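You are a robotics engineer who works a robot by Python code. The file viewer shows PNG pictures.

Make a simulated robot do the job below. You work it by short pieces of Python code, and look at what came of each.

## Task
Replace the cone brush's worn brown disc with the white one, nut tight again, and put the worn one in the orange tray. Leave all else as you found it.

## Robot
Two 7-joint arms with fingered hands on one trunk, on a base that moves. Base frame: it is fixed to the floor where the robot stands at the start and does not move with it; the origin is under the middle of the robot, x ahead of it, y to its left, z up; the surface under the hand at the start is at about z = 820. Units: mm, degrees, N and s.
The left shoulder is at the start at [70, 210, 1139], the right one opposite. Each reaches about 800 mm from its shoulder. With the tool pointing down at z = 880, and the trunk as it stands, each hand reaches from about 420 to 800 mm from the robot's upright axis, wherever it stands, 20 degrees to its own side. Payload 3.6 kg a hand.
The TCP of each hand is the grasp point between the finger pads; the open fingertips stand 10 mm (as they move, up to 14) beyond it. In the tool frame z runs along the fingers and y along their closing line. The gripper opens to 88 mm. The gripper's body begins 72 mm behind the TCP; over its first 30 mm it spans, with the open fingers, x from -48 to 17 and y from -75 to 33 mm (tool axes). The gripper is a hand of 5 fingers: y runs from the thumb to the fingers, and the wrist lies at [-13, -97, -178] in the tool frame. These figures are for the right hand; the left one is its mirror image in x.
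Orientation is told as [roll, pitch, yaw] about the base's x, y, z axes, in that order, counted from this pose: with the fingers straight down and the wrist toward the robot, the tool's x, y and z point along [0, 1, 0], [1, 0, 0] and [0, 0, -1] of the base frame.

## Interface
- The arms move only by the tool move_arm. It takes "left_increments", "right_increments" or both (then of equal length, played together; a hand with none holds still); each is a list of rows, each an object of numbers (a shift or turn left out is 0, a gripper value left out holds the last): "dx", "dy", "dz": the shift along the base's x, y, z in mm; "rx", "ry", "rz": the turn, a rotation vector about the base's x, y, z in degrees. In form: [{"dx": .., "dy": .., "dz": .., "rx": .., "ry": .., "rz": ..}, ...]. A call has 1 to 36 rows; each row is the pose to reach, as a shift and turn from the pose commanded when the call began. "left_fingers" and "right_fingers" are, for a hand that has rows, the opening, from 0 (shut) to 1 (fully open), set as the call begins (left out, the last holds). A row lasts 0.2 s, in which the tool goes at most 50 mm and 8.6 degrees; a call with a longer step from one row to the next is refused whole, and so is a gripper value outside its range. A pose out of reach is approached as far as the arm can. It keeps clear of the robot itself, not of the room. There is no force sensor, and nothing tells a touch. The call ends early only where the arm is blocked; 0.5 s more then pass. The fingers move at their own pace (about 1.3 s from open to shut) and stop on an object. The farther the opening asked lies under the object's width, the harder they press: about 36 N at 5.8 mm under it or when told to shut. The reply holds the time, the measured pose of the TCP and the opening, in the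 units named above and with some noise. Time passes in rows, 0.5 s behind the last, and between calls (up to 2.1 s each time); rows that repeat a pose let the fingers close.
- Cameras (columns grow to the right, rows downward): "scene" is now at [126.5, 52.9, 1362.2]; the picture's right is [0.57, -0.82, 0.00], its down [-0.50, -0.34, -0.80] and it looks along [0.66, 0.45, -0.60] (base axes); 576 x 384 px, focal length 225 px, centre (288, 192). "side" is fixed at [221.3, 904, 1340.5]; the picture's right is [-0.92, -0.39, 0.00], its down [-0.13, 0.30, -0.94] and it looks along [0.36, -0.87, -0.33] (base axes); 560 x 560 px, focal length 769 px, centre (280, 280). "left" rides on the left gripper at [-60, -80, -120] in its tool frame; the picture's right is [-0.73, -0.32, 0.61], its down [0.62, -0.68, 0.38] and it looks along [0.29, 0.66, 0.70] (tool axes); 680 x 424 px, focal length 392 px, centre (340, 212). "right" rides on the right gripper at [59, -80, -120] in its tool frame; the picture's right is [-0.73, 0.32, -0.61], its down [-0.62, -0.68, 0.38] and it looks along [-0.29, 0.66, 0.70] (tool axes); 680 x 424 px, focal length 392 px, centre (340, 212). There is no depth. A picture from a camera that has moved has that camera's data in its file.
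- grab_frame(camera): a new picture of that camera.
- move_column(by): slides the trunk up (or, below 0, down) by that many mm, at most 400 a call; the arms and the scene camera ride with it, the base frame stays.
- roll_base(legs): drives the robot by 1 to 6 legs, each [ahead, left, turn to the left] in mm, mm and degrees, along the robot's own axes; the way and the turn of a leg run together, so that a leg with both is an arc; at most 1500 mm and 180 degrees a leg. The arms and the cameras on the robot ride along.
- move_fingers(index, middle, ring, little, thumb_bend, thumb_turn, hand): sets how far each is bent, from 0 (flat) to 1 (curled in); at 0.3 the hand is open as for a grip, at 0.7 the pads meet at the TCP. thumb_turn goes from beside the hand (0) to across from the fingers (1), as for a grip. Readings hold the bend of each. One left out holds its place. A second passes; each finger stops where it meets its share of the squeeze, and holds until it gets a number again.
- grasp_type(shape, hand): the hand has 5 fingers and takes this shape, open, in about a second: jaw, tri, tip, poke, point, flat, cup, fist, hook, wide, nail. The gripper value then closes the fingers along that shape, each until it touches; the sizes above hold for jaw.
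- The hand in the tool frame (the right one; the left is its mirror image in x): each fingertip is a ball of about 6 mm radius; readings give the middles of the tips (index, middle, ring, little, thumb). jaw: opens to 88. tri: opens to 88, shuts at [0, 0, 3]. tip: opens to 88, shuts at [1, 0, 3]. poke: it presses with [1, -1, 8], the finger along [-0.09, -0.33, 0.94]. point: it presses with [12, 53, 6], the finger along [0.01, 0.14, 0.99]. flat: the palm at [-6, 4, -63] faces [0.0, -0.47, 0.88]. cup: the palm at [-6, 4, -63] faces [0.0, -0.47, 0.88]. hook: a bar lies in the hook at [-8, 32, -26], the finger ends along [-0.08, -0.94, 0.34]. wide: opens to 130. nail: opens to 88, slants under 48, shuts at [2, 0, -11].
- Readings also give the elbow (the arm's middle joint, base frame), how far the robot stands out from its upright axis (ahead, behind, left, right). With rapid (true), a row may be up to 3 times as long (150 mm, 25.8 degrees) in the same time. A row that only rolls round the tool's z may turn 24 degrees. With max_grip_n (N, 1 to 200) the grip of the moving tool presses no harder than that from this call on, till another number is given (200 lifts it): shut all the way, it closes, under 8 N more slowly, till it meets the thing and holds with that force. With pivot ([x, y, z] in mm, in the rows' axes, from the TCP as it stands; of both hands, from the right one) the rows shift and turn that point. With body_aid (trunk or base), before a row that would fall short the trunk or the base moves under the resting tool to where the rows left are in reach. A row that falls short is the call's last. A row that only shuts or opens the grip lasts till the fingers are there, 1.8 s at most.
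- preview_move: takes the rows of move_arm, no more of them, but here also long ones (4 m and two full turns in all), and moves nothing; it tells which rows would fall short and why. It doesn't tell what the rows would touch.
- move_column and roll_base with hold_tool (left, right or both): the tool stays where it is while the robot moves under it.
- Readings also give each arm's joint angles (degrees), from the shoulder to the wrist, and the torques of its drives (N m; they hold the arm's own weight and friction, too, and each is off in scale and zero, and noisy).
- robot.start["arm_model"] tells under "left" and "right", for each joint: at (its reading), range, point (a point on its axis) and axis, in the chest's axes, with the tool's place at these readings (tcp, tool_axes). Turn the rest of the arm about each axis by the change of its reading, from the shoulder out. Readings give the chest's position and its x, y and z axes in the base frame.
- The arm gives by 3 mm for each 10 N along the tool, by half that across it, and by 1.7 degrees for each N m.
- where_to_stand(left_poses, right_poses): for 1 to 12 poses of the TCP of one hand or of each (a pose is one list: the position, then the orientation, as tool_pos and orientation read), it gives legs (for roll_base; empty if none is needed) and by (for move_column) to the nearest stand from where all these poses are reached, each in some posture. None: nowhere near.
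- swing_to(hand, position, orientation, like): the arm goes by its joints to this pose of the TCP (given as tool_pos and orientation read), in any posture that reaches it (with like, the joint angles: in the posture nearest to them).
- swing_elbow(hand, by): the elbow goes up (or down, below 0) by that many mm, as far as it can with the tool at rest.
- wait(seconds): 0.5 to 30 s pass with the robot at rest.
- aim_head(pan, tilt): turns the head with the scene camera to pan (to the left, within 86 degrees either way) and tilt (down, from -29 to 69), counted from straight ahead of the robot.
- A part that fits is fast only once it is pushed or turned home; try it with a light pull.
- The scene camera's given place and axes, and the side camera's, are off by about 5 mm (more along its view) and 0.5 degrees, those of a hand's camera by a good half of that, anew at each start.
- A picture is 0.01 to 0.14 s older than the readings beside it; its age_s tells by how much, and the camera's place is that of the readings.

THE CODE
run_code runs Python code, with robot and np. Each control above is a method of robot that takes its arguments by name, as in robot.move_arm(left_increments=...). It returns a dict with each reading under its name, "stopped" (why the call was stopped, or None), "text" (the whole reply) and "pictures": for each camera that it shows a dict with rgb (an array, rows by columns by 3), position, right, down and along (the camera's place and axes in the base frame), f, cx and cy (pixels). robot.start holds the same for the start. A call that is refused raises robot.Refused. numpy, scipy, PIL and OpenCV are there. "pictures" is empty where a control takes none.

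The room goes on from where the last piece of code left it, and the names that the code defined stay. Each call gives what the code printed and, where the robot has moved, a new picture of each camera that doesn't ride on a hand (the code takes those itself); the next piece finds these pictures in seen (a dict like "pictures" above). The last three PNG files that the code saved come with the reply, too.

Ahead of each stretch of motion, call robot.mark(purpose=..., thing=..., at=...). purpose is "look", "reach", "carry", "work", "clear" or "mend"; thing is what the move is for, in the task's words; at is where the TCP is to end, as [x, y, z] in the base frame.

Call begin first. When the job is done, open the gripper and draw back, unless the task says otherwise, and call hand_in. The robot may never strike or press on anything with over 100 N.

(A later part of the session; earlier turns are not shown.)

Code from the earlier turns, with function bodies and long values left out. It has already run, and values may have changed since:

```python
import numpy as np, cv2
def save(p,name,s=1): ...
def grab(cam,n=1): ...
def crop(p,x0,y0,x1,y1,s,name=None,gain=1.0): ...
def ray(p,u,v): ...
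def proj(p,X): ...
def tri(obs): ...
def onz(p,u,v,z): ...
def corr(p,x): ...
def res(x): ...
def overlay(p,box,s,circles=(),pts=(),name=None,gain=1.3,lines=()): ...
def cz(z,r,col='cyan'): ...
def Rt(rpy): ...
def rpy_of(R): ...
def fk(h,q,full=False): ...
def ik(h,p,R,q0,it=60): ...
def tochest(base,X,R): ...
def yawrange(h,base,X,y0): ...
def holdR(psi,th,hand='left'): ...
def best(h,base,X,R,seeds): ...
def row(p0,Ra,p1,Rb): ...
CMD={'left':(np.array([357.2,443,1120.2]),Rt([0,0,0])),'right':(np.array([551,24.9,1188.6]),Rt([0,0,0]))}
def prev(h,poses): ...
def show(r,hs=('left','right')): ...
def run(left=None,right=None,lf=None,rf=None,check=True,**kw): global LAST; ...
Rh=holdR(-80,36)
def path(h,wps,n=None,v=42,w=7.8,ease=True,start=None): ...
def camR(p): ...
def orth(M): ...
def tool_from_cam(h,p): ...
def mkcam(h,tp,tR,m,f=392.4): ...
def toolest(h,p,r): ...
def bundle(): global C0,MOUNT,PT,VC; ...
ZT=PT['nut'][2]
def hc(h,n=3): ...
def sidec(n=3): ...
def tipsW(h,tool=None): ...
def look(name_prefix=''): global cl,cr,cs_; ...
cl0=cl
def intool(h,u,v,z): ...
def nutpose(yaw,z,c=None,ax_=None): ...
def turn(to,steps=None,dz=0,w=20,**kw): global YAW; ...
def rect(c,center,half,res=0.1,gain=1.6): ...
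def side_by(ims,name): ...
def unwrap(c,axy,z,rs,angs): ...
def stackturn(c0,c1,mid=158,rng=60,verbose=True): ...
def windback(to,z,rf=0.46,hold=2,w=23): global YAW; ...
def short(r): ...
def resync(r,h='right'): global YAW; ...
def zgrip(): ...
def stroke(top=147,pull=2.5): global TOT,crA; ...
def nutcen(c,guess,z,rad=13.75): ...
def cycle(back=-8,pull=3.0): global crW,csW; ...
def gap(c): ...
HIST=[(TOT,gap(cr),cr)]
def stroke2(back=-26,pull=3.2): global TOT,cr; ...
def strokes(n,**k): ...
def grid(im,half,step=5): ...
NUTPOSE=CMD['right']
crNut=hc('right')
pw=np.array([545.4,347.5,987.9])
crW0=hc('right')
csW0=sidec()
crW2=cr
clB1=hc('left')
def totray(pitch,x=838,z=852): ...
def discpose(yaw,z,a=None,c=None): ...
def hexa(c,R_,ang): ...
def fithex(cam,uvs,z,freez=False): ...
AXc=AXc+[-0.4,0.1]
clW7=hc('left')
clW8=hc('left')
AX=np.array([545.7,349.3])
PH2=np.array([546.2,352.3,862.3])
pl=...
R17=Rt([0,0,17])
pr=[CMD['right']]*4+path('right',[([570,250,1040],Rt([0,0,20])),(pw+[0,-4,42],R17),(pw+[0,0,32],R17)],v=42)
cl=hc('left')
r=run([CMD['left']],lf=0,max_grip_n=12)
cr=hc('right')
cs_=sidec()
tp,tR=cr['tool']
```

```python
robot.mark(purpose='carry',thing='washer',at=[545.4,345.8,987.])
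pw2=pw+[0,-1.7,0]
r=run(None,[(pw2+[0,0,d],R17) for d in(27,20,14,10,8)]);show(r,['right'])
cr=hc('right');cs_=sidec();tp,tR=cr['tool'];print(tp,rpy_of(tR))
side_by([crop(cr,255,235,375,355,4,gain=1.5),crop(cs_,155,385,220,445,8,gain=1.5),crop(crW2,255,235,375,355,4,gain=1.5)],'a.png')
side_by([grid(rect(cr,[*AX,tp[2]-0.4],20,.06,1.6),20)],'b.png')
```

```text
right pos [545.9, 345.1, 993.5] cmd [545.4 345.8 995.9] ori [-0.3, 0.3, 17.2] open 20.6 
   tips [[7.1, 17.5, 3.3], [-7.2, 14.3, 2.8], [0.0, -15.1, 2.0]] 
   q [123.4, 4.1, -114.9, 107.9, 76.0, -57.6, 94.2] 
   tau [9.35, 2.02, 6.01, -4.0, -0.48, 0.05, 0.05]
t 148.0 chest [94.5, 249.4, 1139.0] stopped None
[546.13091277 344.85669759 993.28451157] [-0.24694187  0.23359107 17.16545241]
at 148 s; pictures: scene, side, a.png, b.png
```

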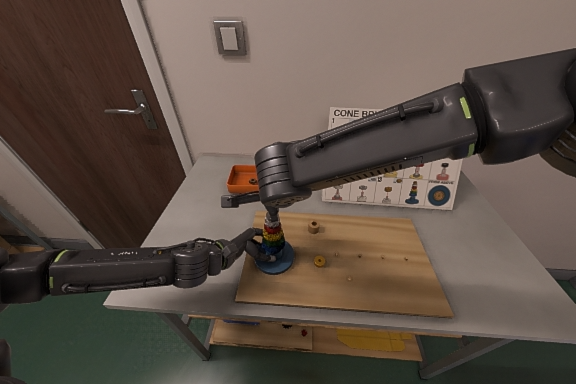

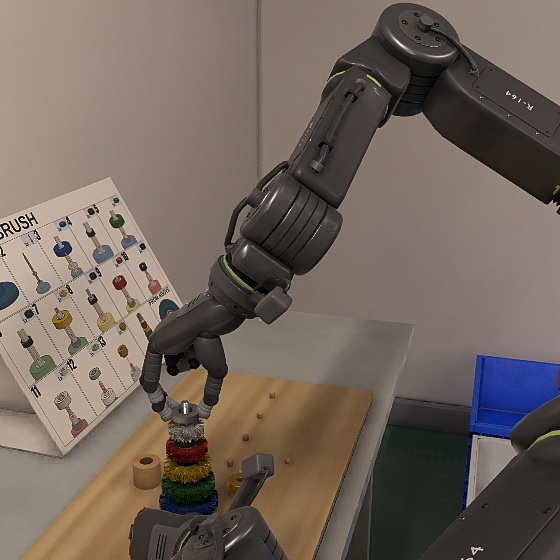

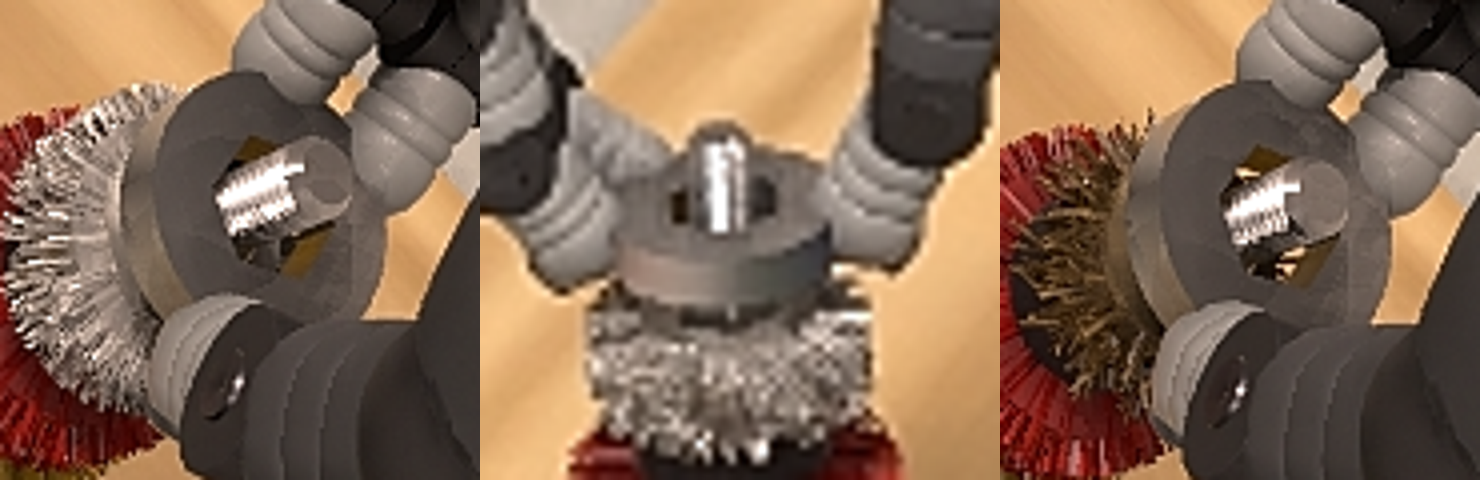

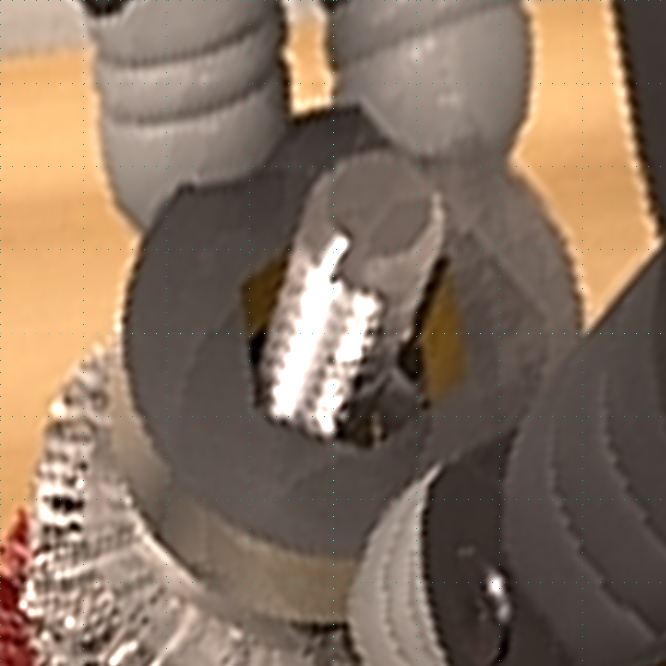

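```python
pw3=pw2+[-0.2,0.9,0]
r=run(None,[(pw3+[0,0,d],R17) for d in(6.5,4,2,0.3)]);show(r,['right'])
c1=hc('right');s1=sidec()
robot.mark(purpose='clear',thing='washer',at=[*map(float,CMD['right'][0])])
r=run(None,[CMD['right']],rf=0.5);show(r,['right'])
cr=hc('right');cs_=sidec()
side_by([crop(c,255,235,385,355,3.5,gain=1.5) for c in(c1,cr,crW0)],'a.png')
side_by([crop(c,157,390,215,450,8,gain=1.5) for c in(s1,cs_,csW0)],'b.png')
```

```text
right pos [545.6, 346.3, 990.2] cmd [545.2 346.7 988.2] ori [-0.3, 0.2, 17.2] open 19.4 
   tips [[7.8, 17.8, 2.6], [-6.8, 12.5, 2.7], [0.0, -15.1, 2.0]] 
   q [122.8, 3.6, -115.1, 107.9, 75.1, -57.6, 95.1] 
   tau [8.23, 1.08, 5.19, -2.87, -0.06, 0.05, -0.07]
t 149.5 chest [94.1, 249.3, 1139.1] stopped None
right pos [545.6, 347.0, 988.6] cmd [545.2 346.7 988.2] ori [-0.3, 0.3, 17.2] open 44.1 
   tips [[7.2, 27.8, 2.4], [-7.4, 28.0, 2.4], [0.1, -28.6, 3.4]] 
   q [122.7, 3.6, -115.2, 108.0, 75.0, -57.5, 95.1] 
   tau [9.74, 3.19, 5.95, -3.6, -0.38, -0.04, -0.03]
t 151.1 chest [94.4, 249.4, 1139.0] stopped None
at 151 s; pictures: scene, side, a.png, b.png
```

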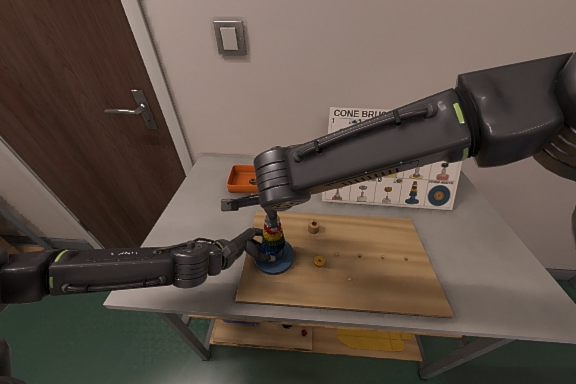

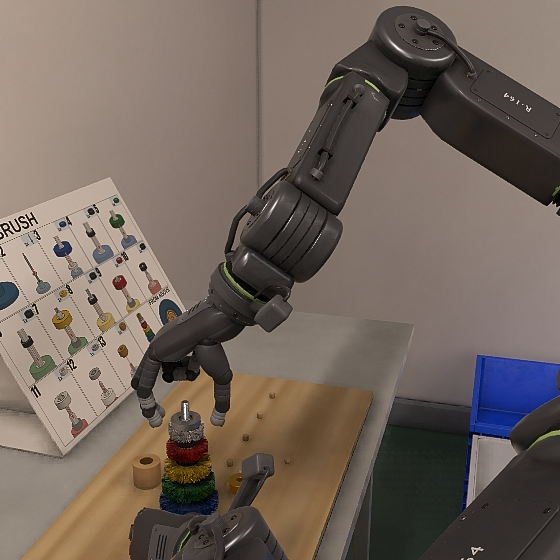

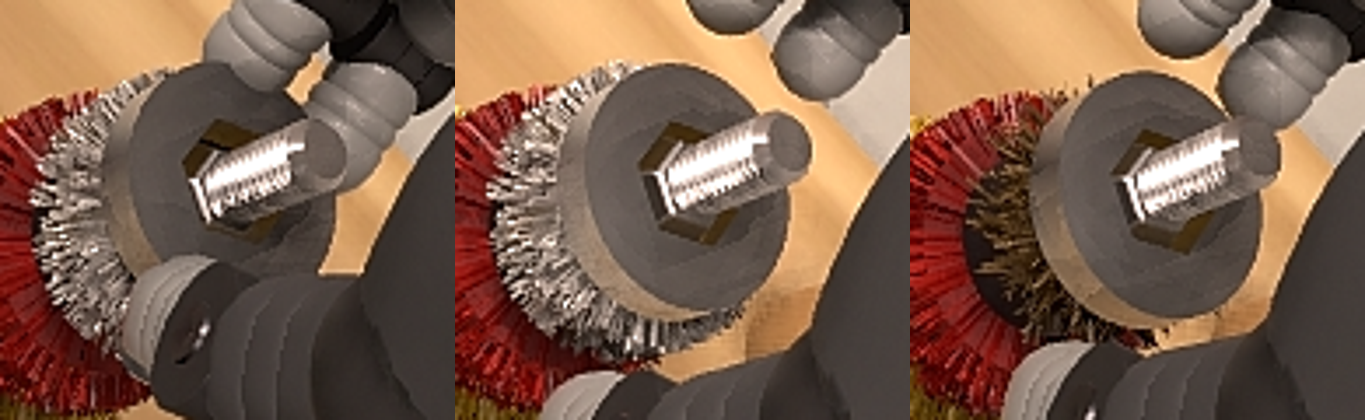

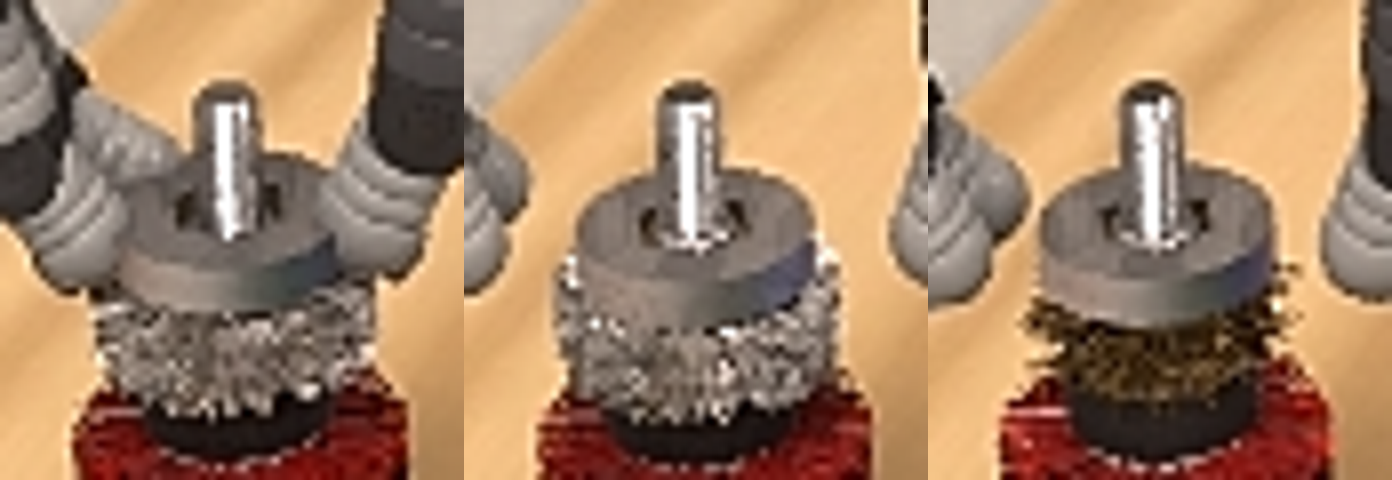

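```python
robot.mark(purpose='reach',thing='nut',at=[548.8,231.,843.5])
pn=NUTPOSE[0]+[-0.3,0,1.0];R55=NUTPOSE[1];p0=CMD['right'][0]
pr=path('right',[(p0+[0,0,18],R17),(p0+[0,-10,38],Rt([0,0,19])),([547,300,1028],Rt([0,0,27])),([548,246,970],Rt([0,0,42])),(pn+[0,0,35],R55),(pn+[0,0,8],R55)],v=38)
pr+=[(pn+[0,0,2],R55),(pn,R55)]
for p,R_ in pr[:5]: print(p.round())
r=run(None,pr);YAW=55;print(short(r));show(r,['right'])
c1=hc('right');print(c1['tool'][0])
side_by([crop(c,250,220,400,350,4.5,gain=1.5) for c in(crNut,c1)],'a.png')
```

```text
[ 545.  347. 1007.]
[ 546.  322. 1027.]
[ 547.  288. 1025.]
[548. 261. 999.]
[548. 245. 966.]
[]
right pos [550.0, 230.7, 842.5] cmd [548.5 231.  843. ] ori [0.1, 0.3, 55.1] open 44.4 
   tips [[7.2, 27.8, 2.4], [-7.4, 28.0, 2.4], [0.1, -28.6, 3.4]] 
   q [101.6, 29.6, -126.7, 113.5, 52.9, -28.2, 52.6] 
   tau [10.24, -0.54, 6.74, -1.4, -0.28, 0.5, -0.05]
t 153.7 chest [95.2, 247.8, 1141.2] stopped None
[549.43623172 230.2867004  842.70101601]
at 154 s; pictures: scene, side, a.png
```

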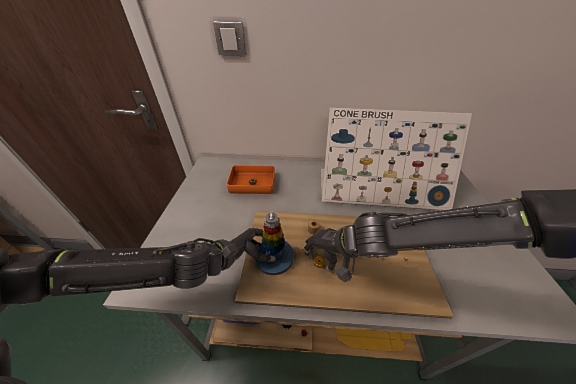

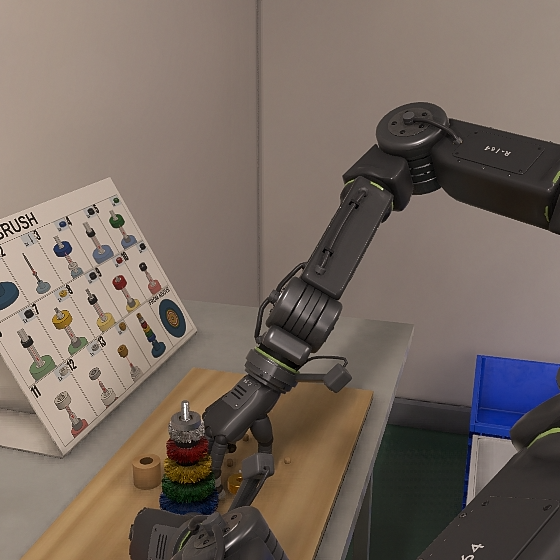

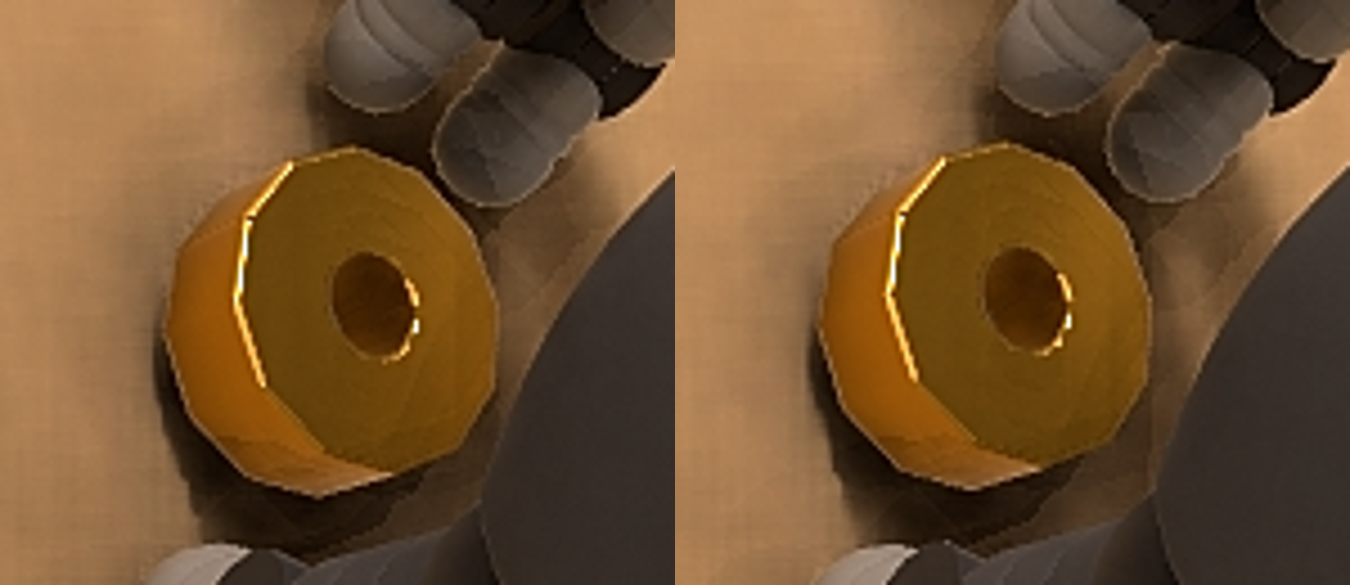

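```python
r=run(None,[CMD['right']],rf=0,max_grip_n=12);show(r,['right']);cN1=hc('right')
def goldtop(c):
    im=np.asarray(c['rgb'],float)[255:325,295:365]
    return im
robot.mark(purpose='carry',thing='nut',at=[*map(float,AX),1004.])
CN=np.array([1.8,0.2,0])
pr=[(pn+[0,0,d],R55) for d in(4,14)]
pr+=path('right',[([548,238,960],R55),([547,285,1030],R55),nutpose(55,1030,ax_=AX+[0,-7]),nutpose(55,1021)],start=pr[-1],v=40)
for p,R_ in pr[-6:]: print(p.round())
r=run(None,pr);print(short(r));show(r,['right'])
cr=hc('right');cs_=sidec();tp,tR=cr['tool'];print(tp,rpy_of(tR))
side_by([crop(cr,225,235,385,355,5,gain=1.5),crop(cs_,155,365,220,435,8.5,gain=1.5)],'a.png')
side_by([grid(rect(cr,[*AX,tp[2]+2.8],16,.05,1.8),16),grid(rect(cr,[*AX,ZT-15],16,.05,1.5),16)],'b.png')
```

```text
right pos [550.0, 230.3, 842.4] cmd [548.5 231.  843. ] ori [0.1, 0.3, 55.1] open 17.9 
   tips [[7.1, 15.7, 4.5], [-6.9, 13.5, 2.6], [-1.2, -17.1, 2.1]] 
   q [101.6, 29.7, -126.7, 113.5, 52.9, -28.2, 52.5] 
   tau [10.48, -1.16, 6.79, -1.1, -0.19, 0.46, -0.03]
t 155.4 chest [95.2, 247.8, 1141.2] stopped None
[548. 237. 955.]
[548. 249. 993.]
[ 547.  272. 1024.]
[ 547.  310. 1030.]
[ 547.  339. 1030.]
[ 547.  348. 1021.]
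[]
right pos [547.4, 349.5, 1022.7] cmd [ 547.1  348.1 1021. ] ori [0.2, 0.3, 55.0] open 17.6 
   tips [[8.2, 15.9, 2.8], [-8.0, 11.8, 3.1], [-0.1, -16.4, 1.3]] 
   q [122.2, 13.1, -113.7, 104.8, 94.1, -37.6, 39.8] 
   tau [9.79, 1.1, 6.71, -3.91, -0.26, 0.63, 0.0]
t 158.0 chest [95.2, 247.6, 1137.4] stopped None
[ 547.56308012  348.98845508 1021.52239876] [ 0.14246871  0.31799096 55.04524219]
at 158 s; pictures: scene, side, a.png, b.png
```

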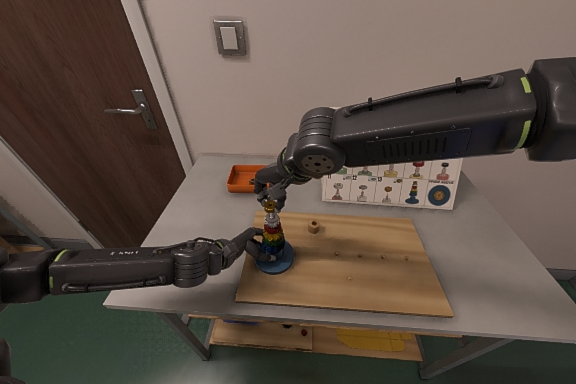

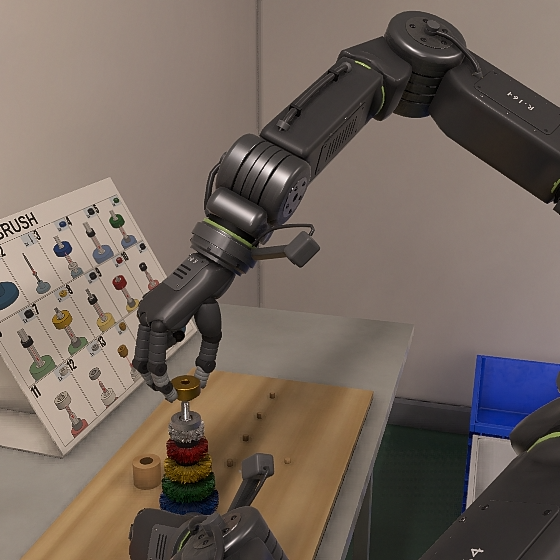

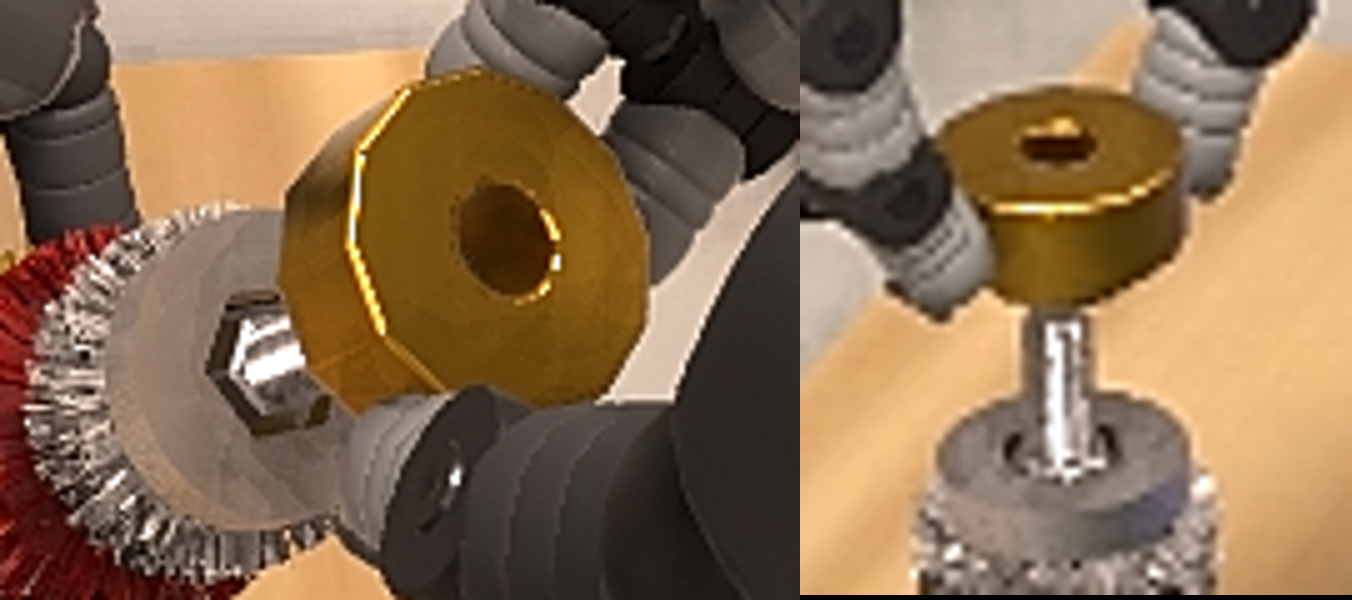

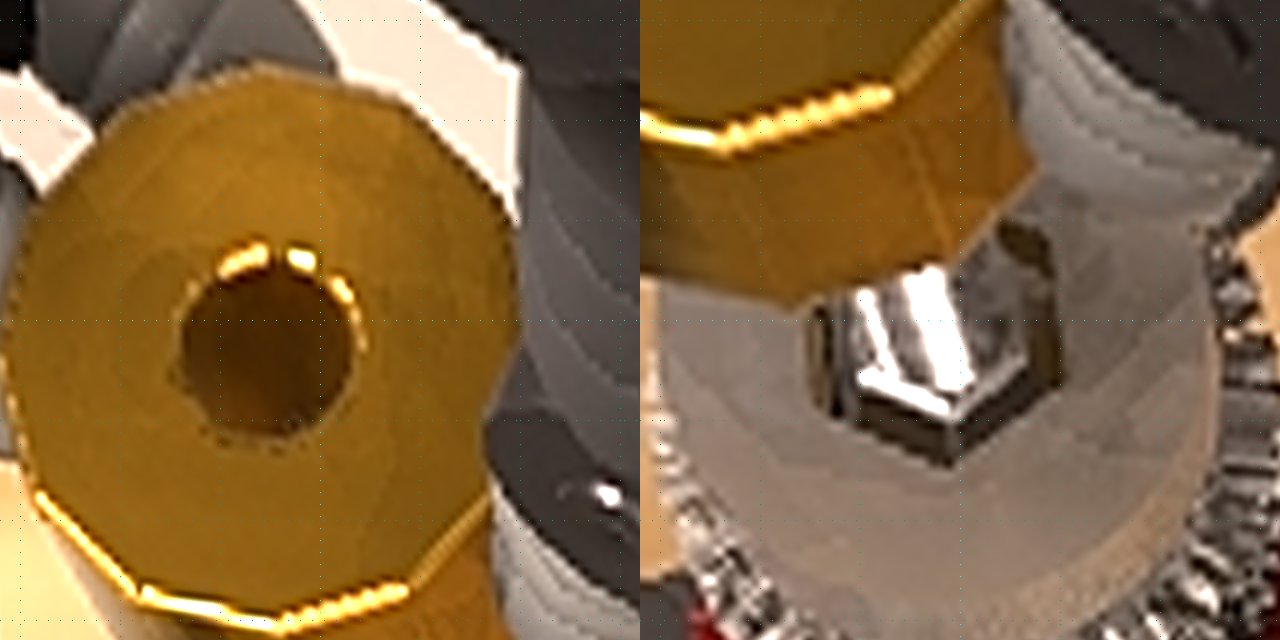

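```python
ax=AX+[-1.3,2.6];zt=tp[2]+2.8
cs=[cz(zt,13.75),cz(zt-11,13.75)]
a=overlay(cr,(265,240,370,330),6.5,cs,gain=1.6)
ax=AX+[-0.6,0.4];b=overlay(cs_,(162,368,210,412),13.3,[cz(zt,13.75),cz(zt-11,13.75),cz(zt-15,9,'red')],gain=1.6)
side_by([a,b],'a.png')
```

```text
at 158 s; pictures: a.png
```

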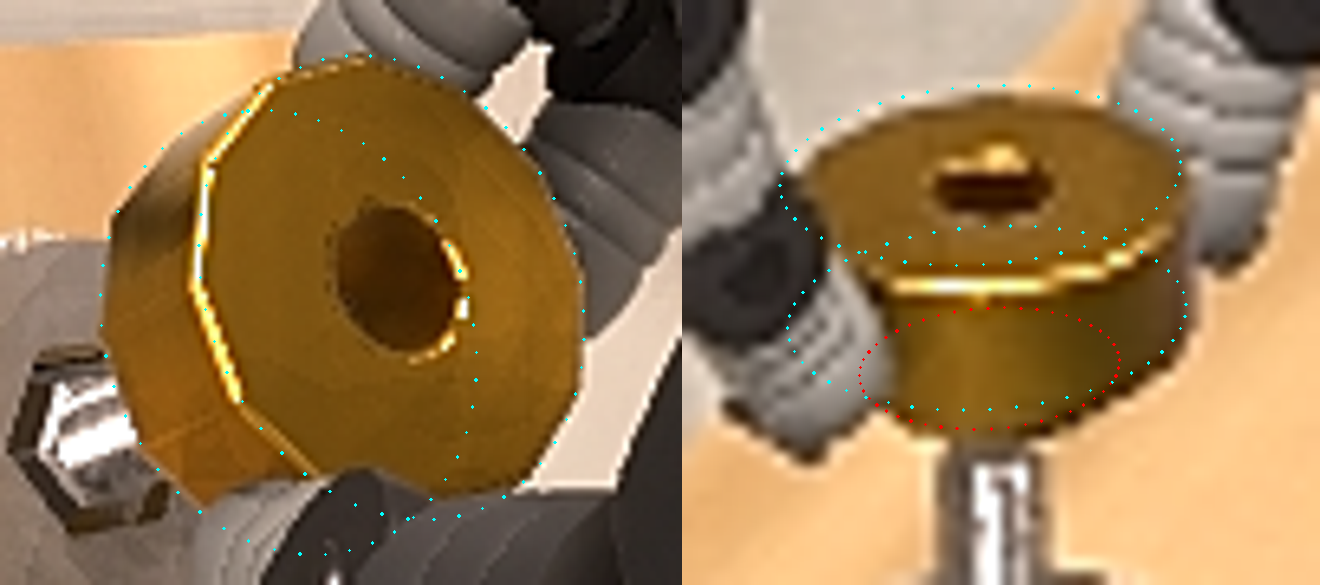

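```python
pN=CMD['right'][0]+[0.9,-0.8,0]
r=run(None,[(pN+[0,0,-2],R55),(pN+[0,0,-4],R55)]);show(r,['right'])
cr=hc('right');cs_=sidec();tp,tR=cr['tool'];print(tp,rpy_of(tR))
side_by([grid(rect(cr,[*AX,tp[2]+2.8],16,.06,1.8),16),grid(rect(cr,[*AX,ZT-15],16,.06,1.5),16),crop(cs_,165,372,207,432,8.9,gain=1.5)],'b.png')
```

```text
right pos [547.4, 347.3, 1017.2] cmd [ 548.   347.3 1017. ] ori [0.0, 0.3, 55.1] open 17.9 
   tips [[6.8, 16.6, 3.6], [-8.0, 11.8, 3.1], [0.9, -15.9, 2.8]] 
   q [121.8, 13.1, -114.1, 104.9, 93.2, -37.1, 40.3] 
   tau [9.99, 1.28, 6.53, -3.56, -0.31, 0.64, 0.02]
t 158.8 chest [95.2, 247.6, 1137.4] stopped None
[ 547.55942877  346.99301211 1016.48595848] [-5.55852114e-03  3.08086718e-01  5.50920692e+01]
at 159 s; pictures: scene, side, b.png
```

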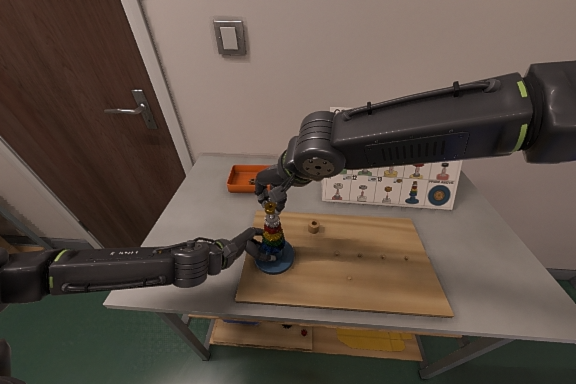

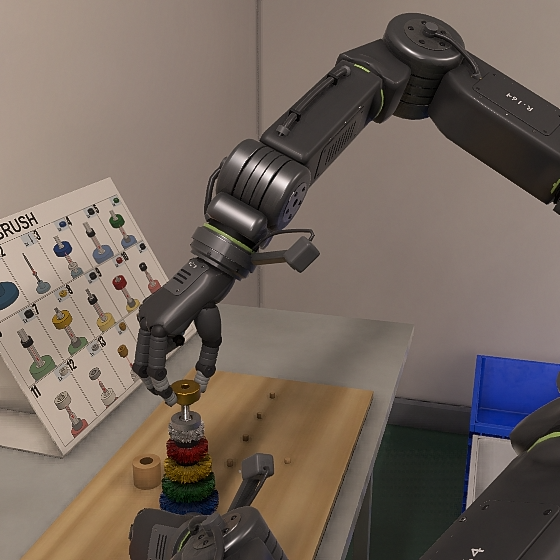

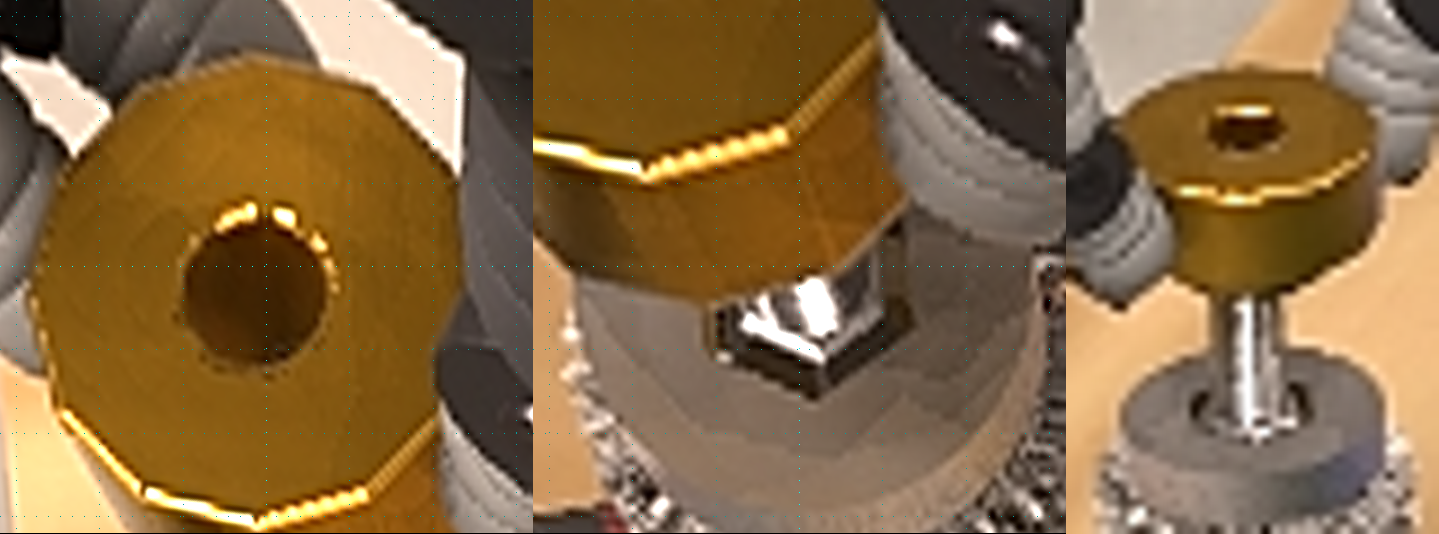

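```python
pN=CMD['right'][0]+[0.5,-0.3,0];pN[2]=0
r=run(None,[(pN+[0,0,z],R55) for z in(1016,1014,1012,1009.5)]);show(r,['right'])
c2=hc('right');cs_=sidec();print(c2['tool'][0])
side_by([crop(cr,265,240,370,330,4.8,gain=1.6),crop(c2,265,240,370,330,4.8,gain=1.6),crop(cs_,165,378,207,432,8,gain=1.5)],'b.png')
```

```text
right pos [548.4, 349.4, 1010.2] cmd [ 548.5  347.  1009.5] ori [0.0, 0.3, 55.1] open 17.9 
   tips [[6.8, 16.6, 3.6], [-6.1, 11.5, 3.1], [0.3, -16.2, 2.2]] 
   q [121.2, 12.8, -114.7, 105.0, 91.7, -36.6, 41.3] 
   tau [10.01, 0.64, 6.82, -3.54, -0.29, 0.64, 0.02]
t 160.0 chest [95.4, 247.7, 1137.4] stopped None
[ 548.76724403  348.39385618 1009.65319544]
at 160 s; pictures: scene, side, b.png
```

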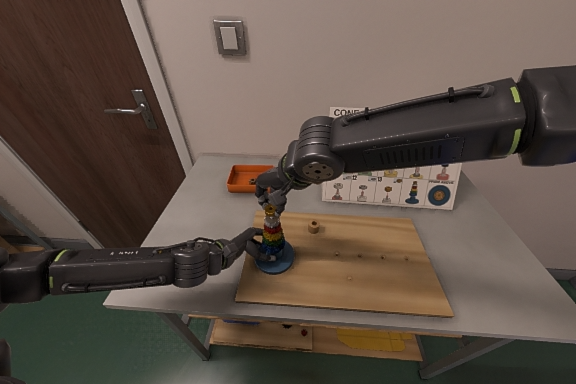

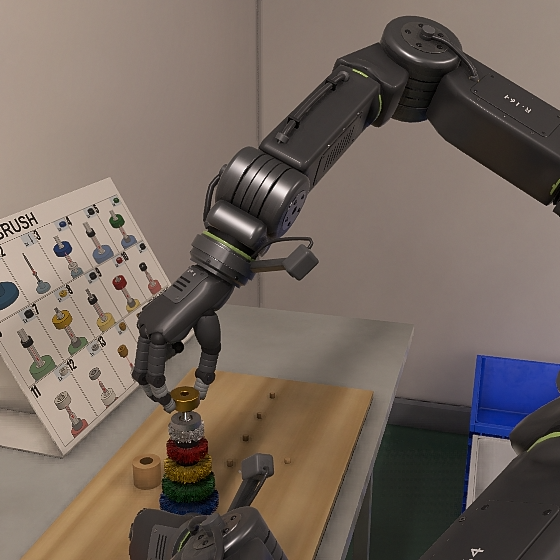

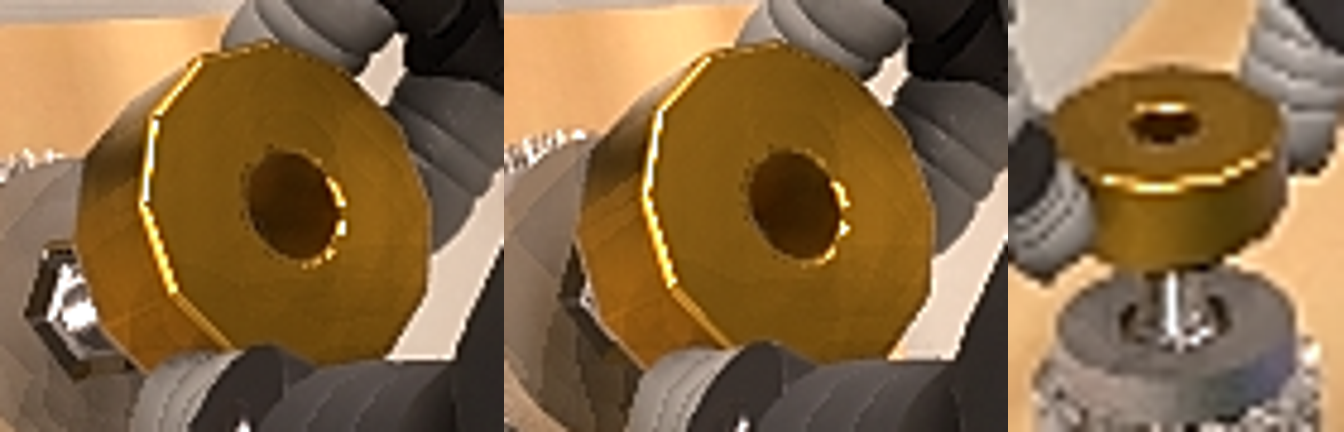

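```python
c_=intool('right',325.6,282.7,-2.8);print(c_)
CN=np.array([c_[0],c_[1],0]);AX=np.array([545.8,349.2]);print(nutpose(55,1003)[0],pN)
robot.mark(purpose='work',thing='nut',at=[*map(float,AX),1002.5])
r=run(None,[(pN+[0,0,z],R55) for z in(1007,1004.5,1002.8)]);show(r,['right'])
c2=hc('right');s2=sidec()
r=turn(-26,dz=-0.4,w=14);resync(r);show(r)
c3=hc('right');s3=sidec()
side_by([crop(c,265,240,370,330,4.4,gain=1.6) for c in(c2,c3,HIST[1][3])],'a.png')
side_by([crop(c,163,385,208,440,10,gain=1.5) for c in(s2,s3,HIST[1][4])],'b.png')
```

```text
[ 4.75782919  0.37294998 -2.8       ]
[ 549.48347019  346.16551855 1003.        ] [548.45975839 347.00373201   0.        ]
right pos [549.4, 347.6, 1004.3] cmd [ 548.5  347.  1002.8] ori [0.0, 0.3, 55.1] open 17.9 
   tips [[6.8, 16.6, 3.6], [-6.1, 11.5, 3.1], [-0.7, -16.6, 1.8]] 
   q [120.7, 12.7, -115.1, 105.3, 90.5, -36.0, 42.2] 
   tau [9.74, 0.95, 6.35, -3.82, -0.28, 0.49, -0.06]
t 160.9 chest [95.4, 247.7, 1137.4] stopped None
left pos [546.5, 351.4, 862.8] cmd [546.2 352.3 862.3] ori [-54.0, 0.1, 10.1] open 32.8 
   tips [[-7.5, 22.5, 2.9], [5.7, 22.2, 2.4], [0.0, -25.0, 2.9]] 
   q [53.6, 65.7, -88.2, 127.1, -1.4, -29.4, 136.8] 
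   tau [6.29, 3.3, 4.66, 5.27, -0.18, 0.66, -0.15]
right pos [543.9, 345.6, 1002.7] cmd [ 543.4  345.1 1002.4] ori [0.1, 0.2, -25.8] open 17.2 
   tips [[6.8, 16.6, 3.6], [-6.1, 11.5, 3.1], [-1.2, -17.0, 2.5]] 
   q [124.6, -8.5, -113.5, 95.4, 91.8, -81.0, 124.4] 
   tau [9.08, 3.69, 5.3, -3.96, -0.31, -0.24, -0.01]
t 162.9 chest [93.6, 248.2, 1139.5] stopped None
at 163 s; pictures: scene, side, a.png, b.png
```

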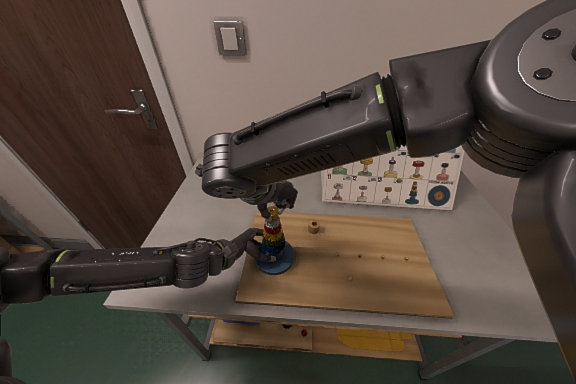

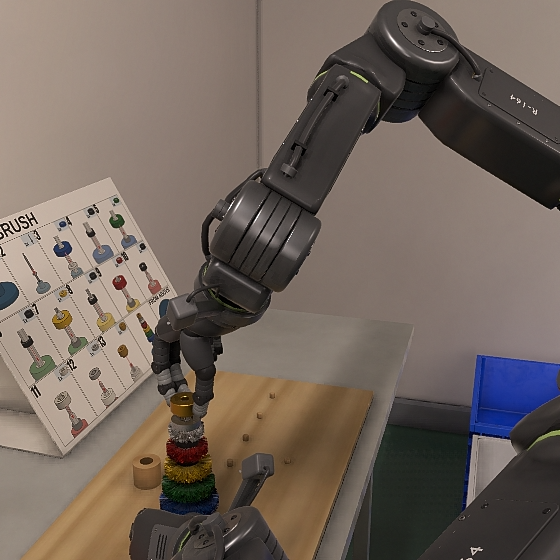

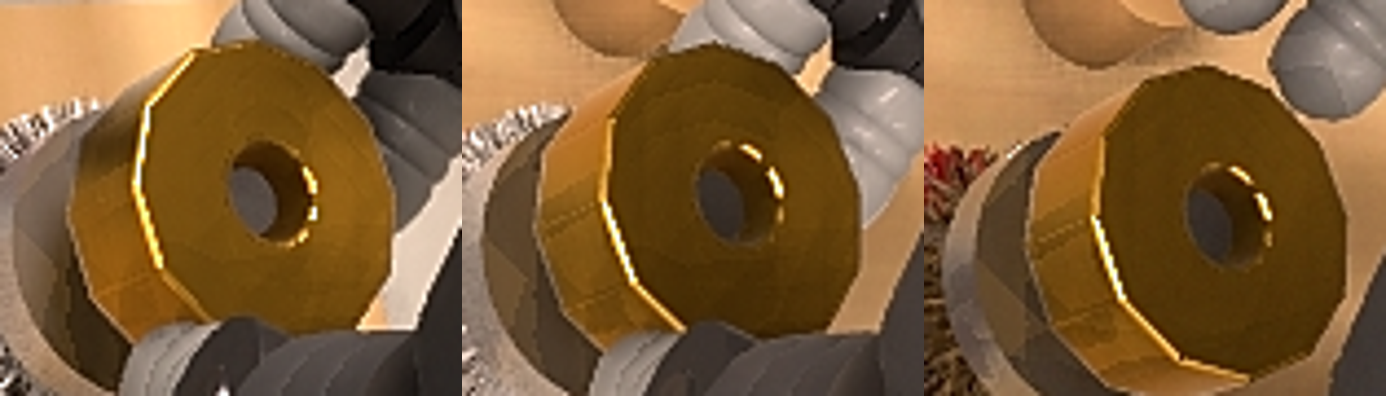

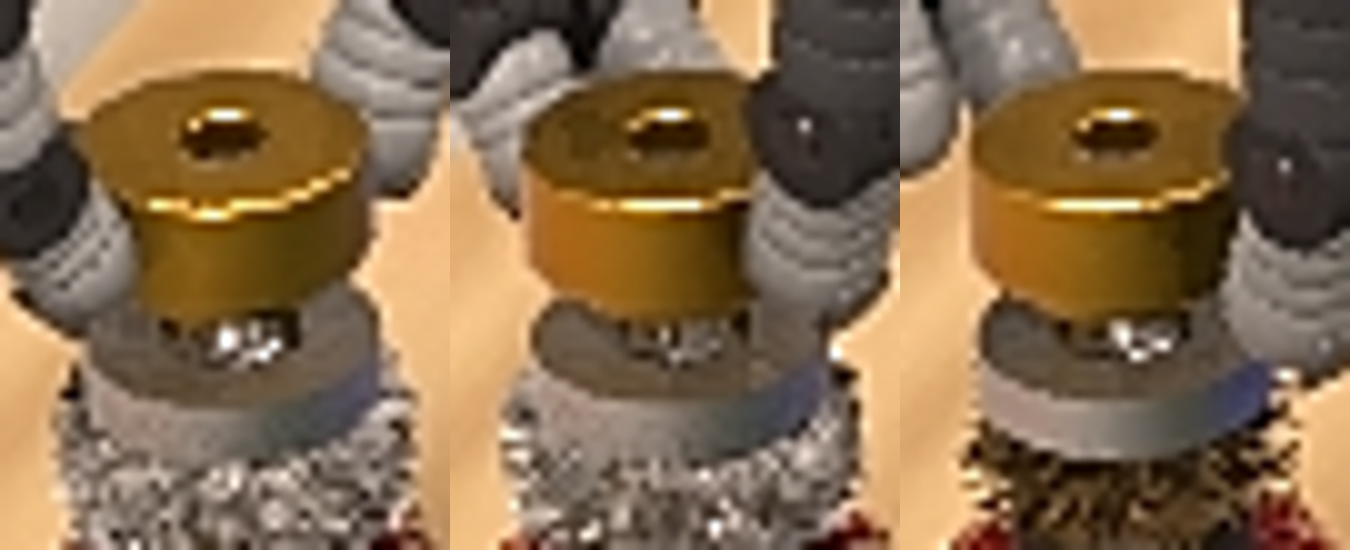

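```python
CN=np.array([1.5,0.4,0]);TOT=1359.;H2=[]
def down(grip=15,to=-26,w=20,top=147):
    global TOT
    r=windback(top,zgrip(),hold=2,w=20)
    if resync(r): print('short at',YAW)
    run(None,[nutpose(YAW,zgrip())],rf=0,max_grip_n=grip);y0=YAW;ca=hc('right',1)
    r=turn(to,dz=-(y0-to)/288-0.4,w=w);resync(r);TOT-=y0-YAW
    H2.append((TOT,ca,hc('right',2),sidec(2),hc('left',1)))
    print('left to go',round(TOT),'pos',r['right_tool_pos'],CMD['right'][0].round(1),'ori',r['right_orientation'],'open',r['right_opening'],r['left_opening'],'tau',r['right_joint torques'][4:],r['left_joint torques'][4:])
def strips(H):
    side_by([crop(h[3],163,385,208,440,7.5,gain=1.5) for h in H],'a.png')
    side_by([crop(h[2],265,240,370,330,3.2,gain=1.6) for h in H],'b.png')
robot.mark(purpose='work',thing='nut',at=[*map(float,AX),1002.])
down();down()
strips([(0,None,c3,s3)]+H2)
```

```text
left to go 1186 pos [544.0, 347.6, 1003.1] [ 544.8  348.  1003.5] ori [0.0, 0.1, -25.9] open 17.9 33.2 tau [-0.39, -0.23, 0.06] [-0.19, 0.4, -0.13]
left to go 1013 pos [545.0, 347.2, 1003.2] [ 544.8  348.  1002.9] ori [-0.1, 0.0, -25.7] open 18.7 32.6 tau [-0.32, -0.21, 0.0] [-0.24, 0.43, -0.1]
at 180 s; pictures: scene, side, a.png, b.png
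```

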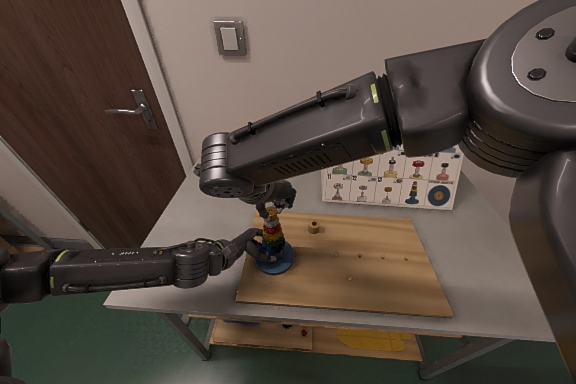

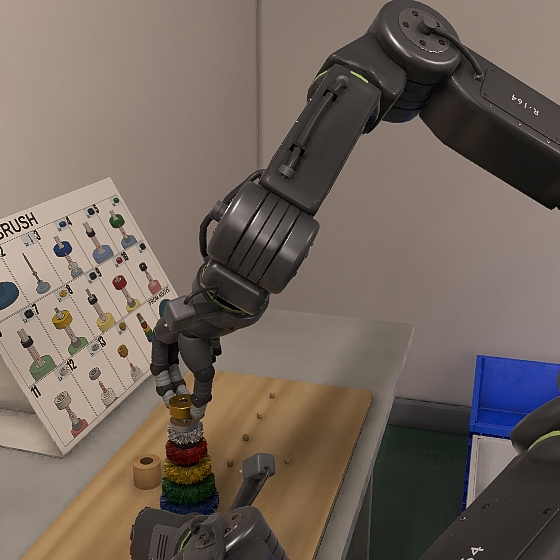

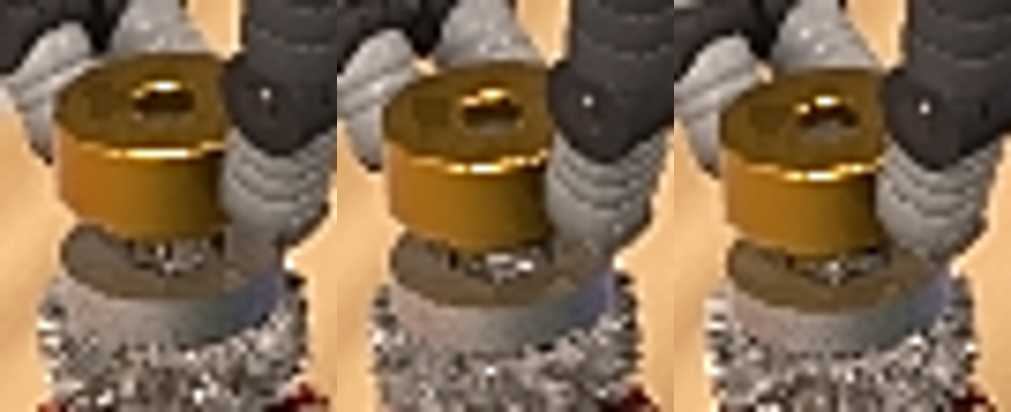

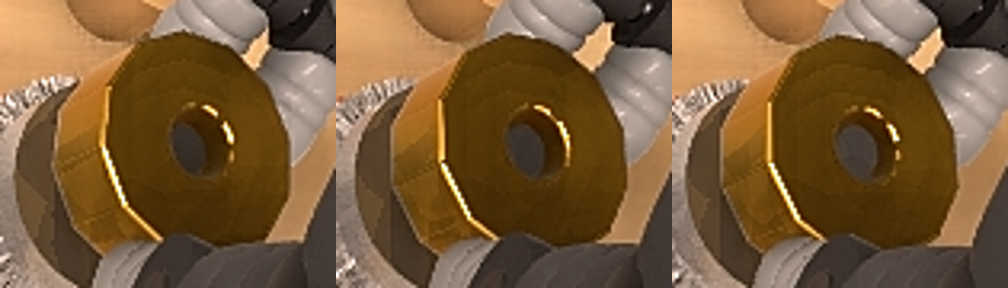

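```python
CN=np.array([2.3,0.4,0])
for i in range(4): down()
strips(H2[-4:]);stackturn(cl0,H2[-1][4])
```

```text
left to go 840 pos [545.4, 347.4, 1003.0] [ 544.4  347.3 1002.3] ori [-0.2, 0.2, -25.7] open 17.6 31.9 tau [-0.45, -0.25, 0.01] [-0.29, 0.35, -0.09]
left to go 667 pos [543.7, 347.8, 1001.8] [ 544.4  347.3 1001.7] ori [0.1, 0.2, -25.7] open 15.9 32.8 tau [-0.74, 0.33, 0.13] [-0.16, 0.74, -0.11]
left to go 494 pos [544.9, 347.8, 1001.8] [ 544.4  347.3 1001.1] ori [-0.2, 0.1, -25.8] open 15.9 32.3 tau [-0.33, -0.16, -0.01] [-0.11, 0.48, -0.13]
left to go 321 pos [544.9, 347.4, 1000.8] [ 544.4  347.3 1000.5] ori [-0.1, 0.2, -25.7] open 14.3 32.8 tau [-0.3, 0.07, 0.0] [-0.2, 0.49, -0.12]
[(0.57, -9.0, -3.0, -1.0, -1.0), (0.55, -8.0, -3.0, -0.5, -1.0), (0.51, -7.0, -4.0, 0.5, 0.0)] next other [(0.29, -2.5, -4.0, 2.5, 0.0)]
at 213 s; pictures: scene, side, a.png, b.png
```

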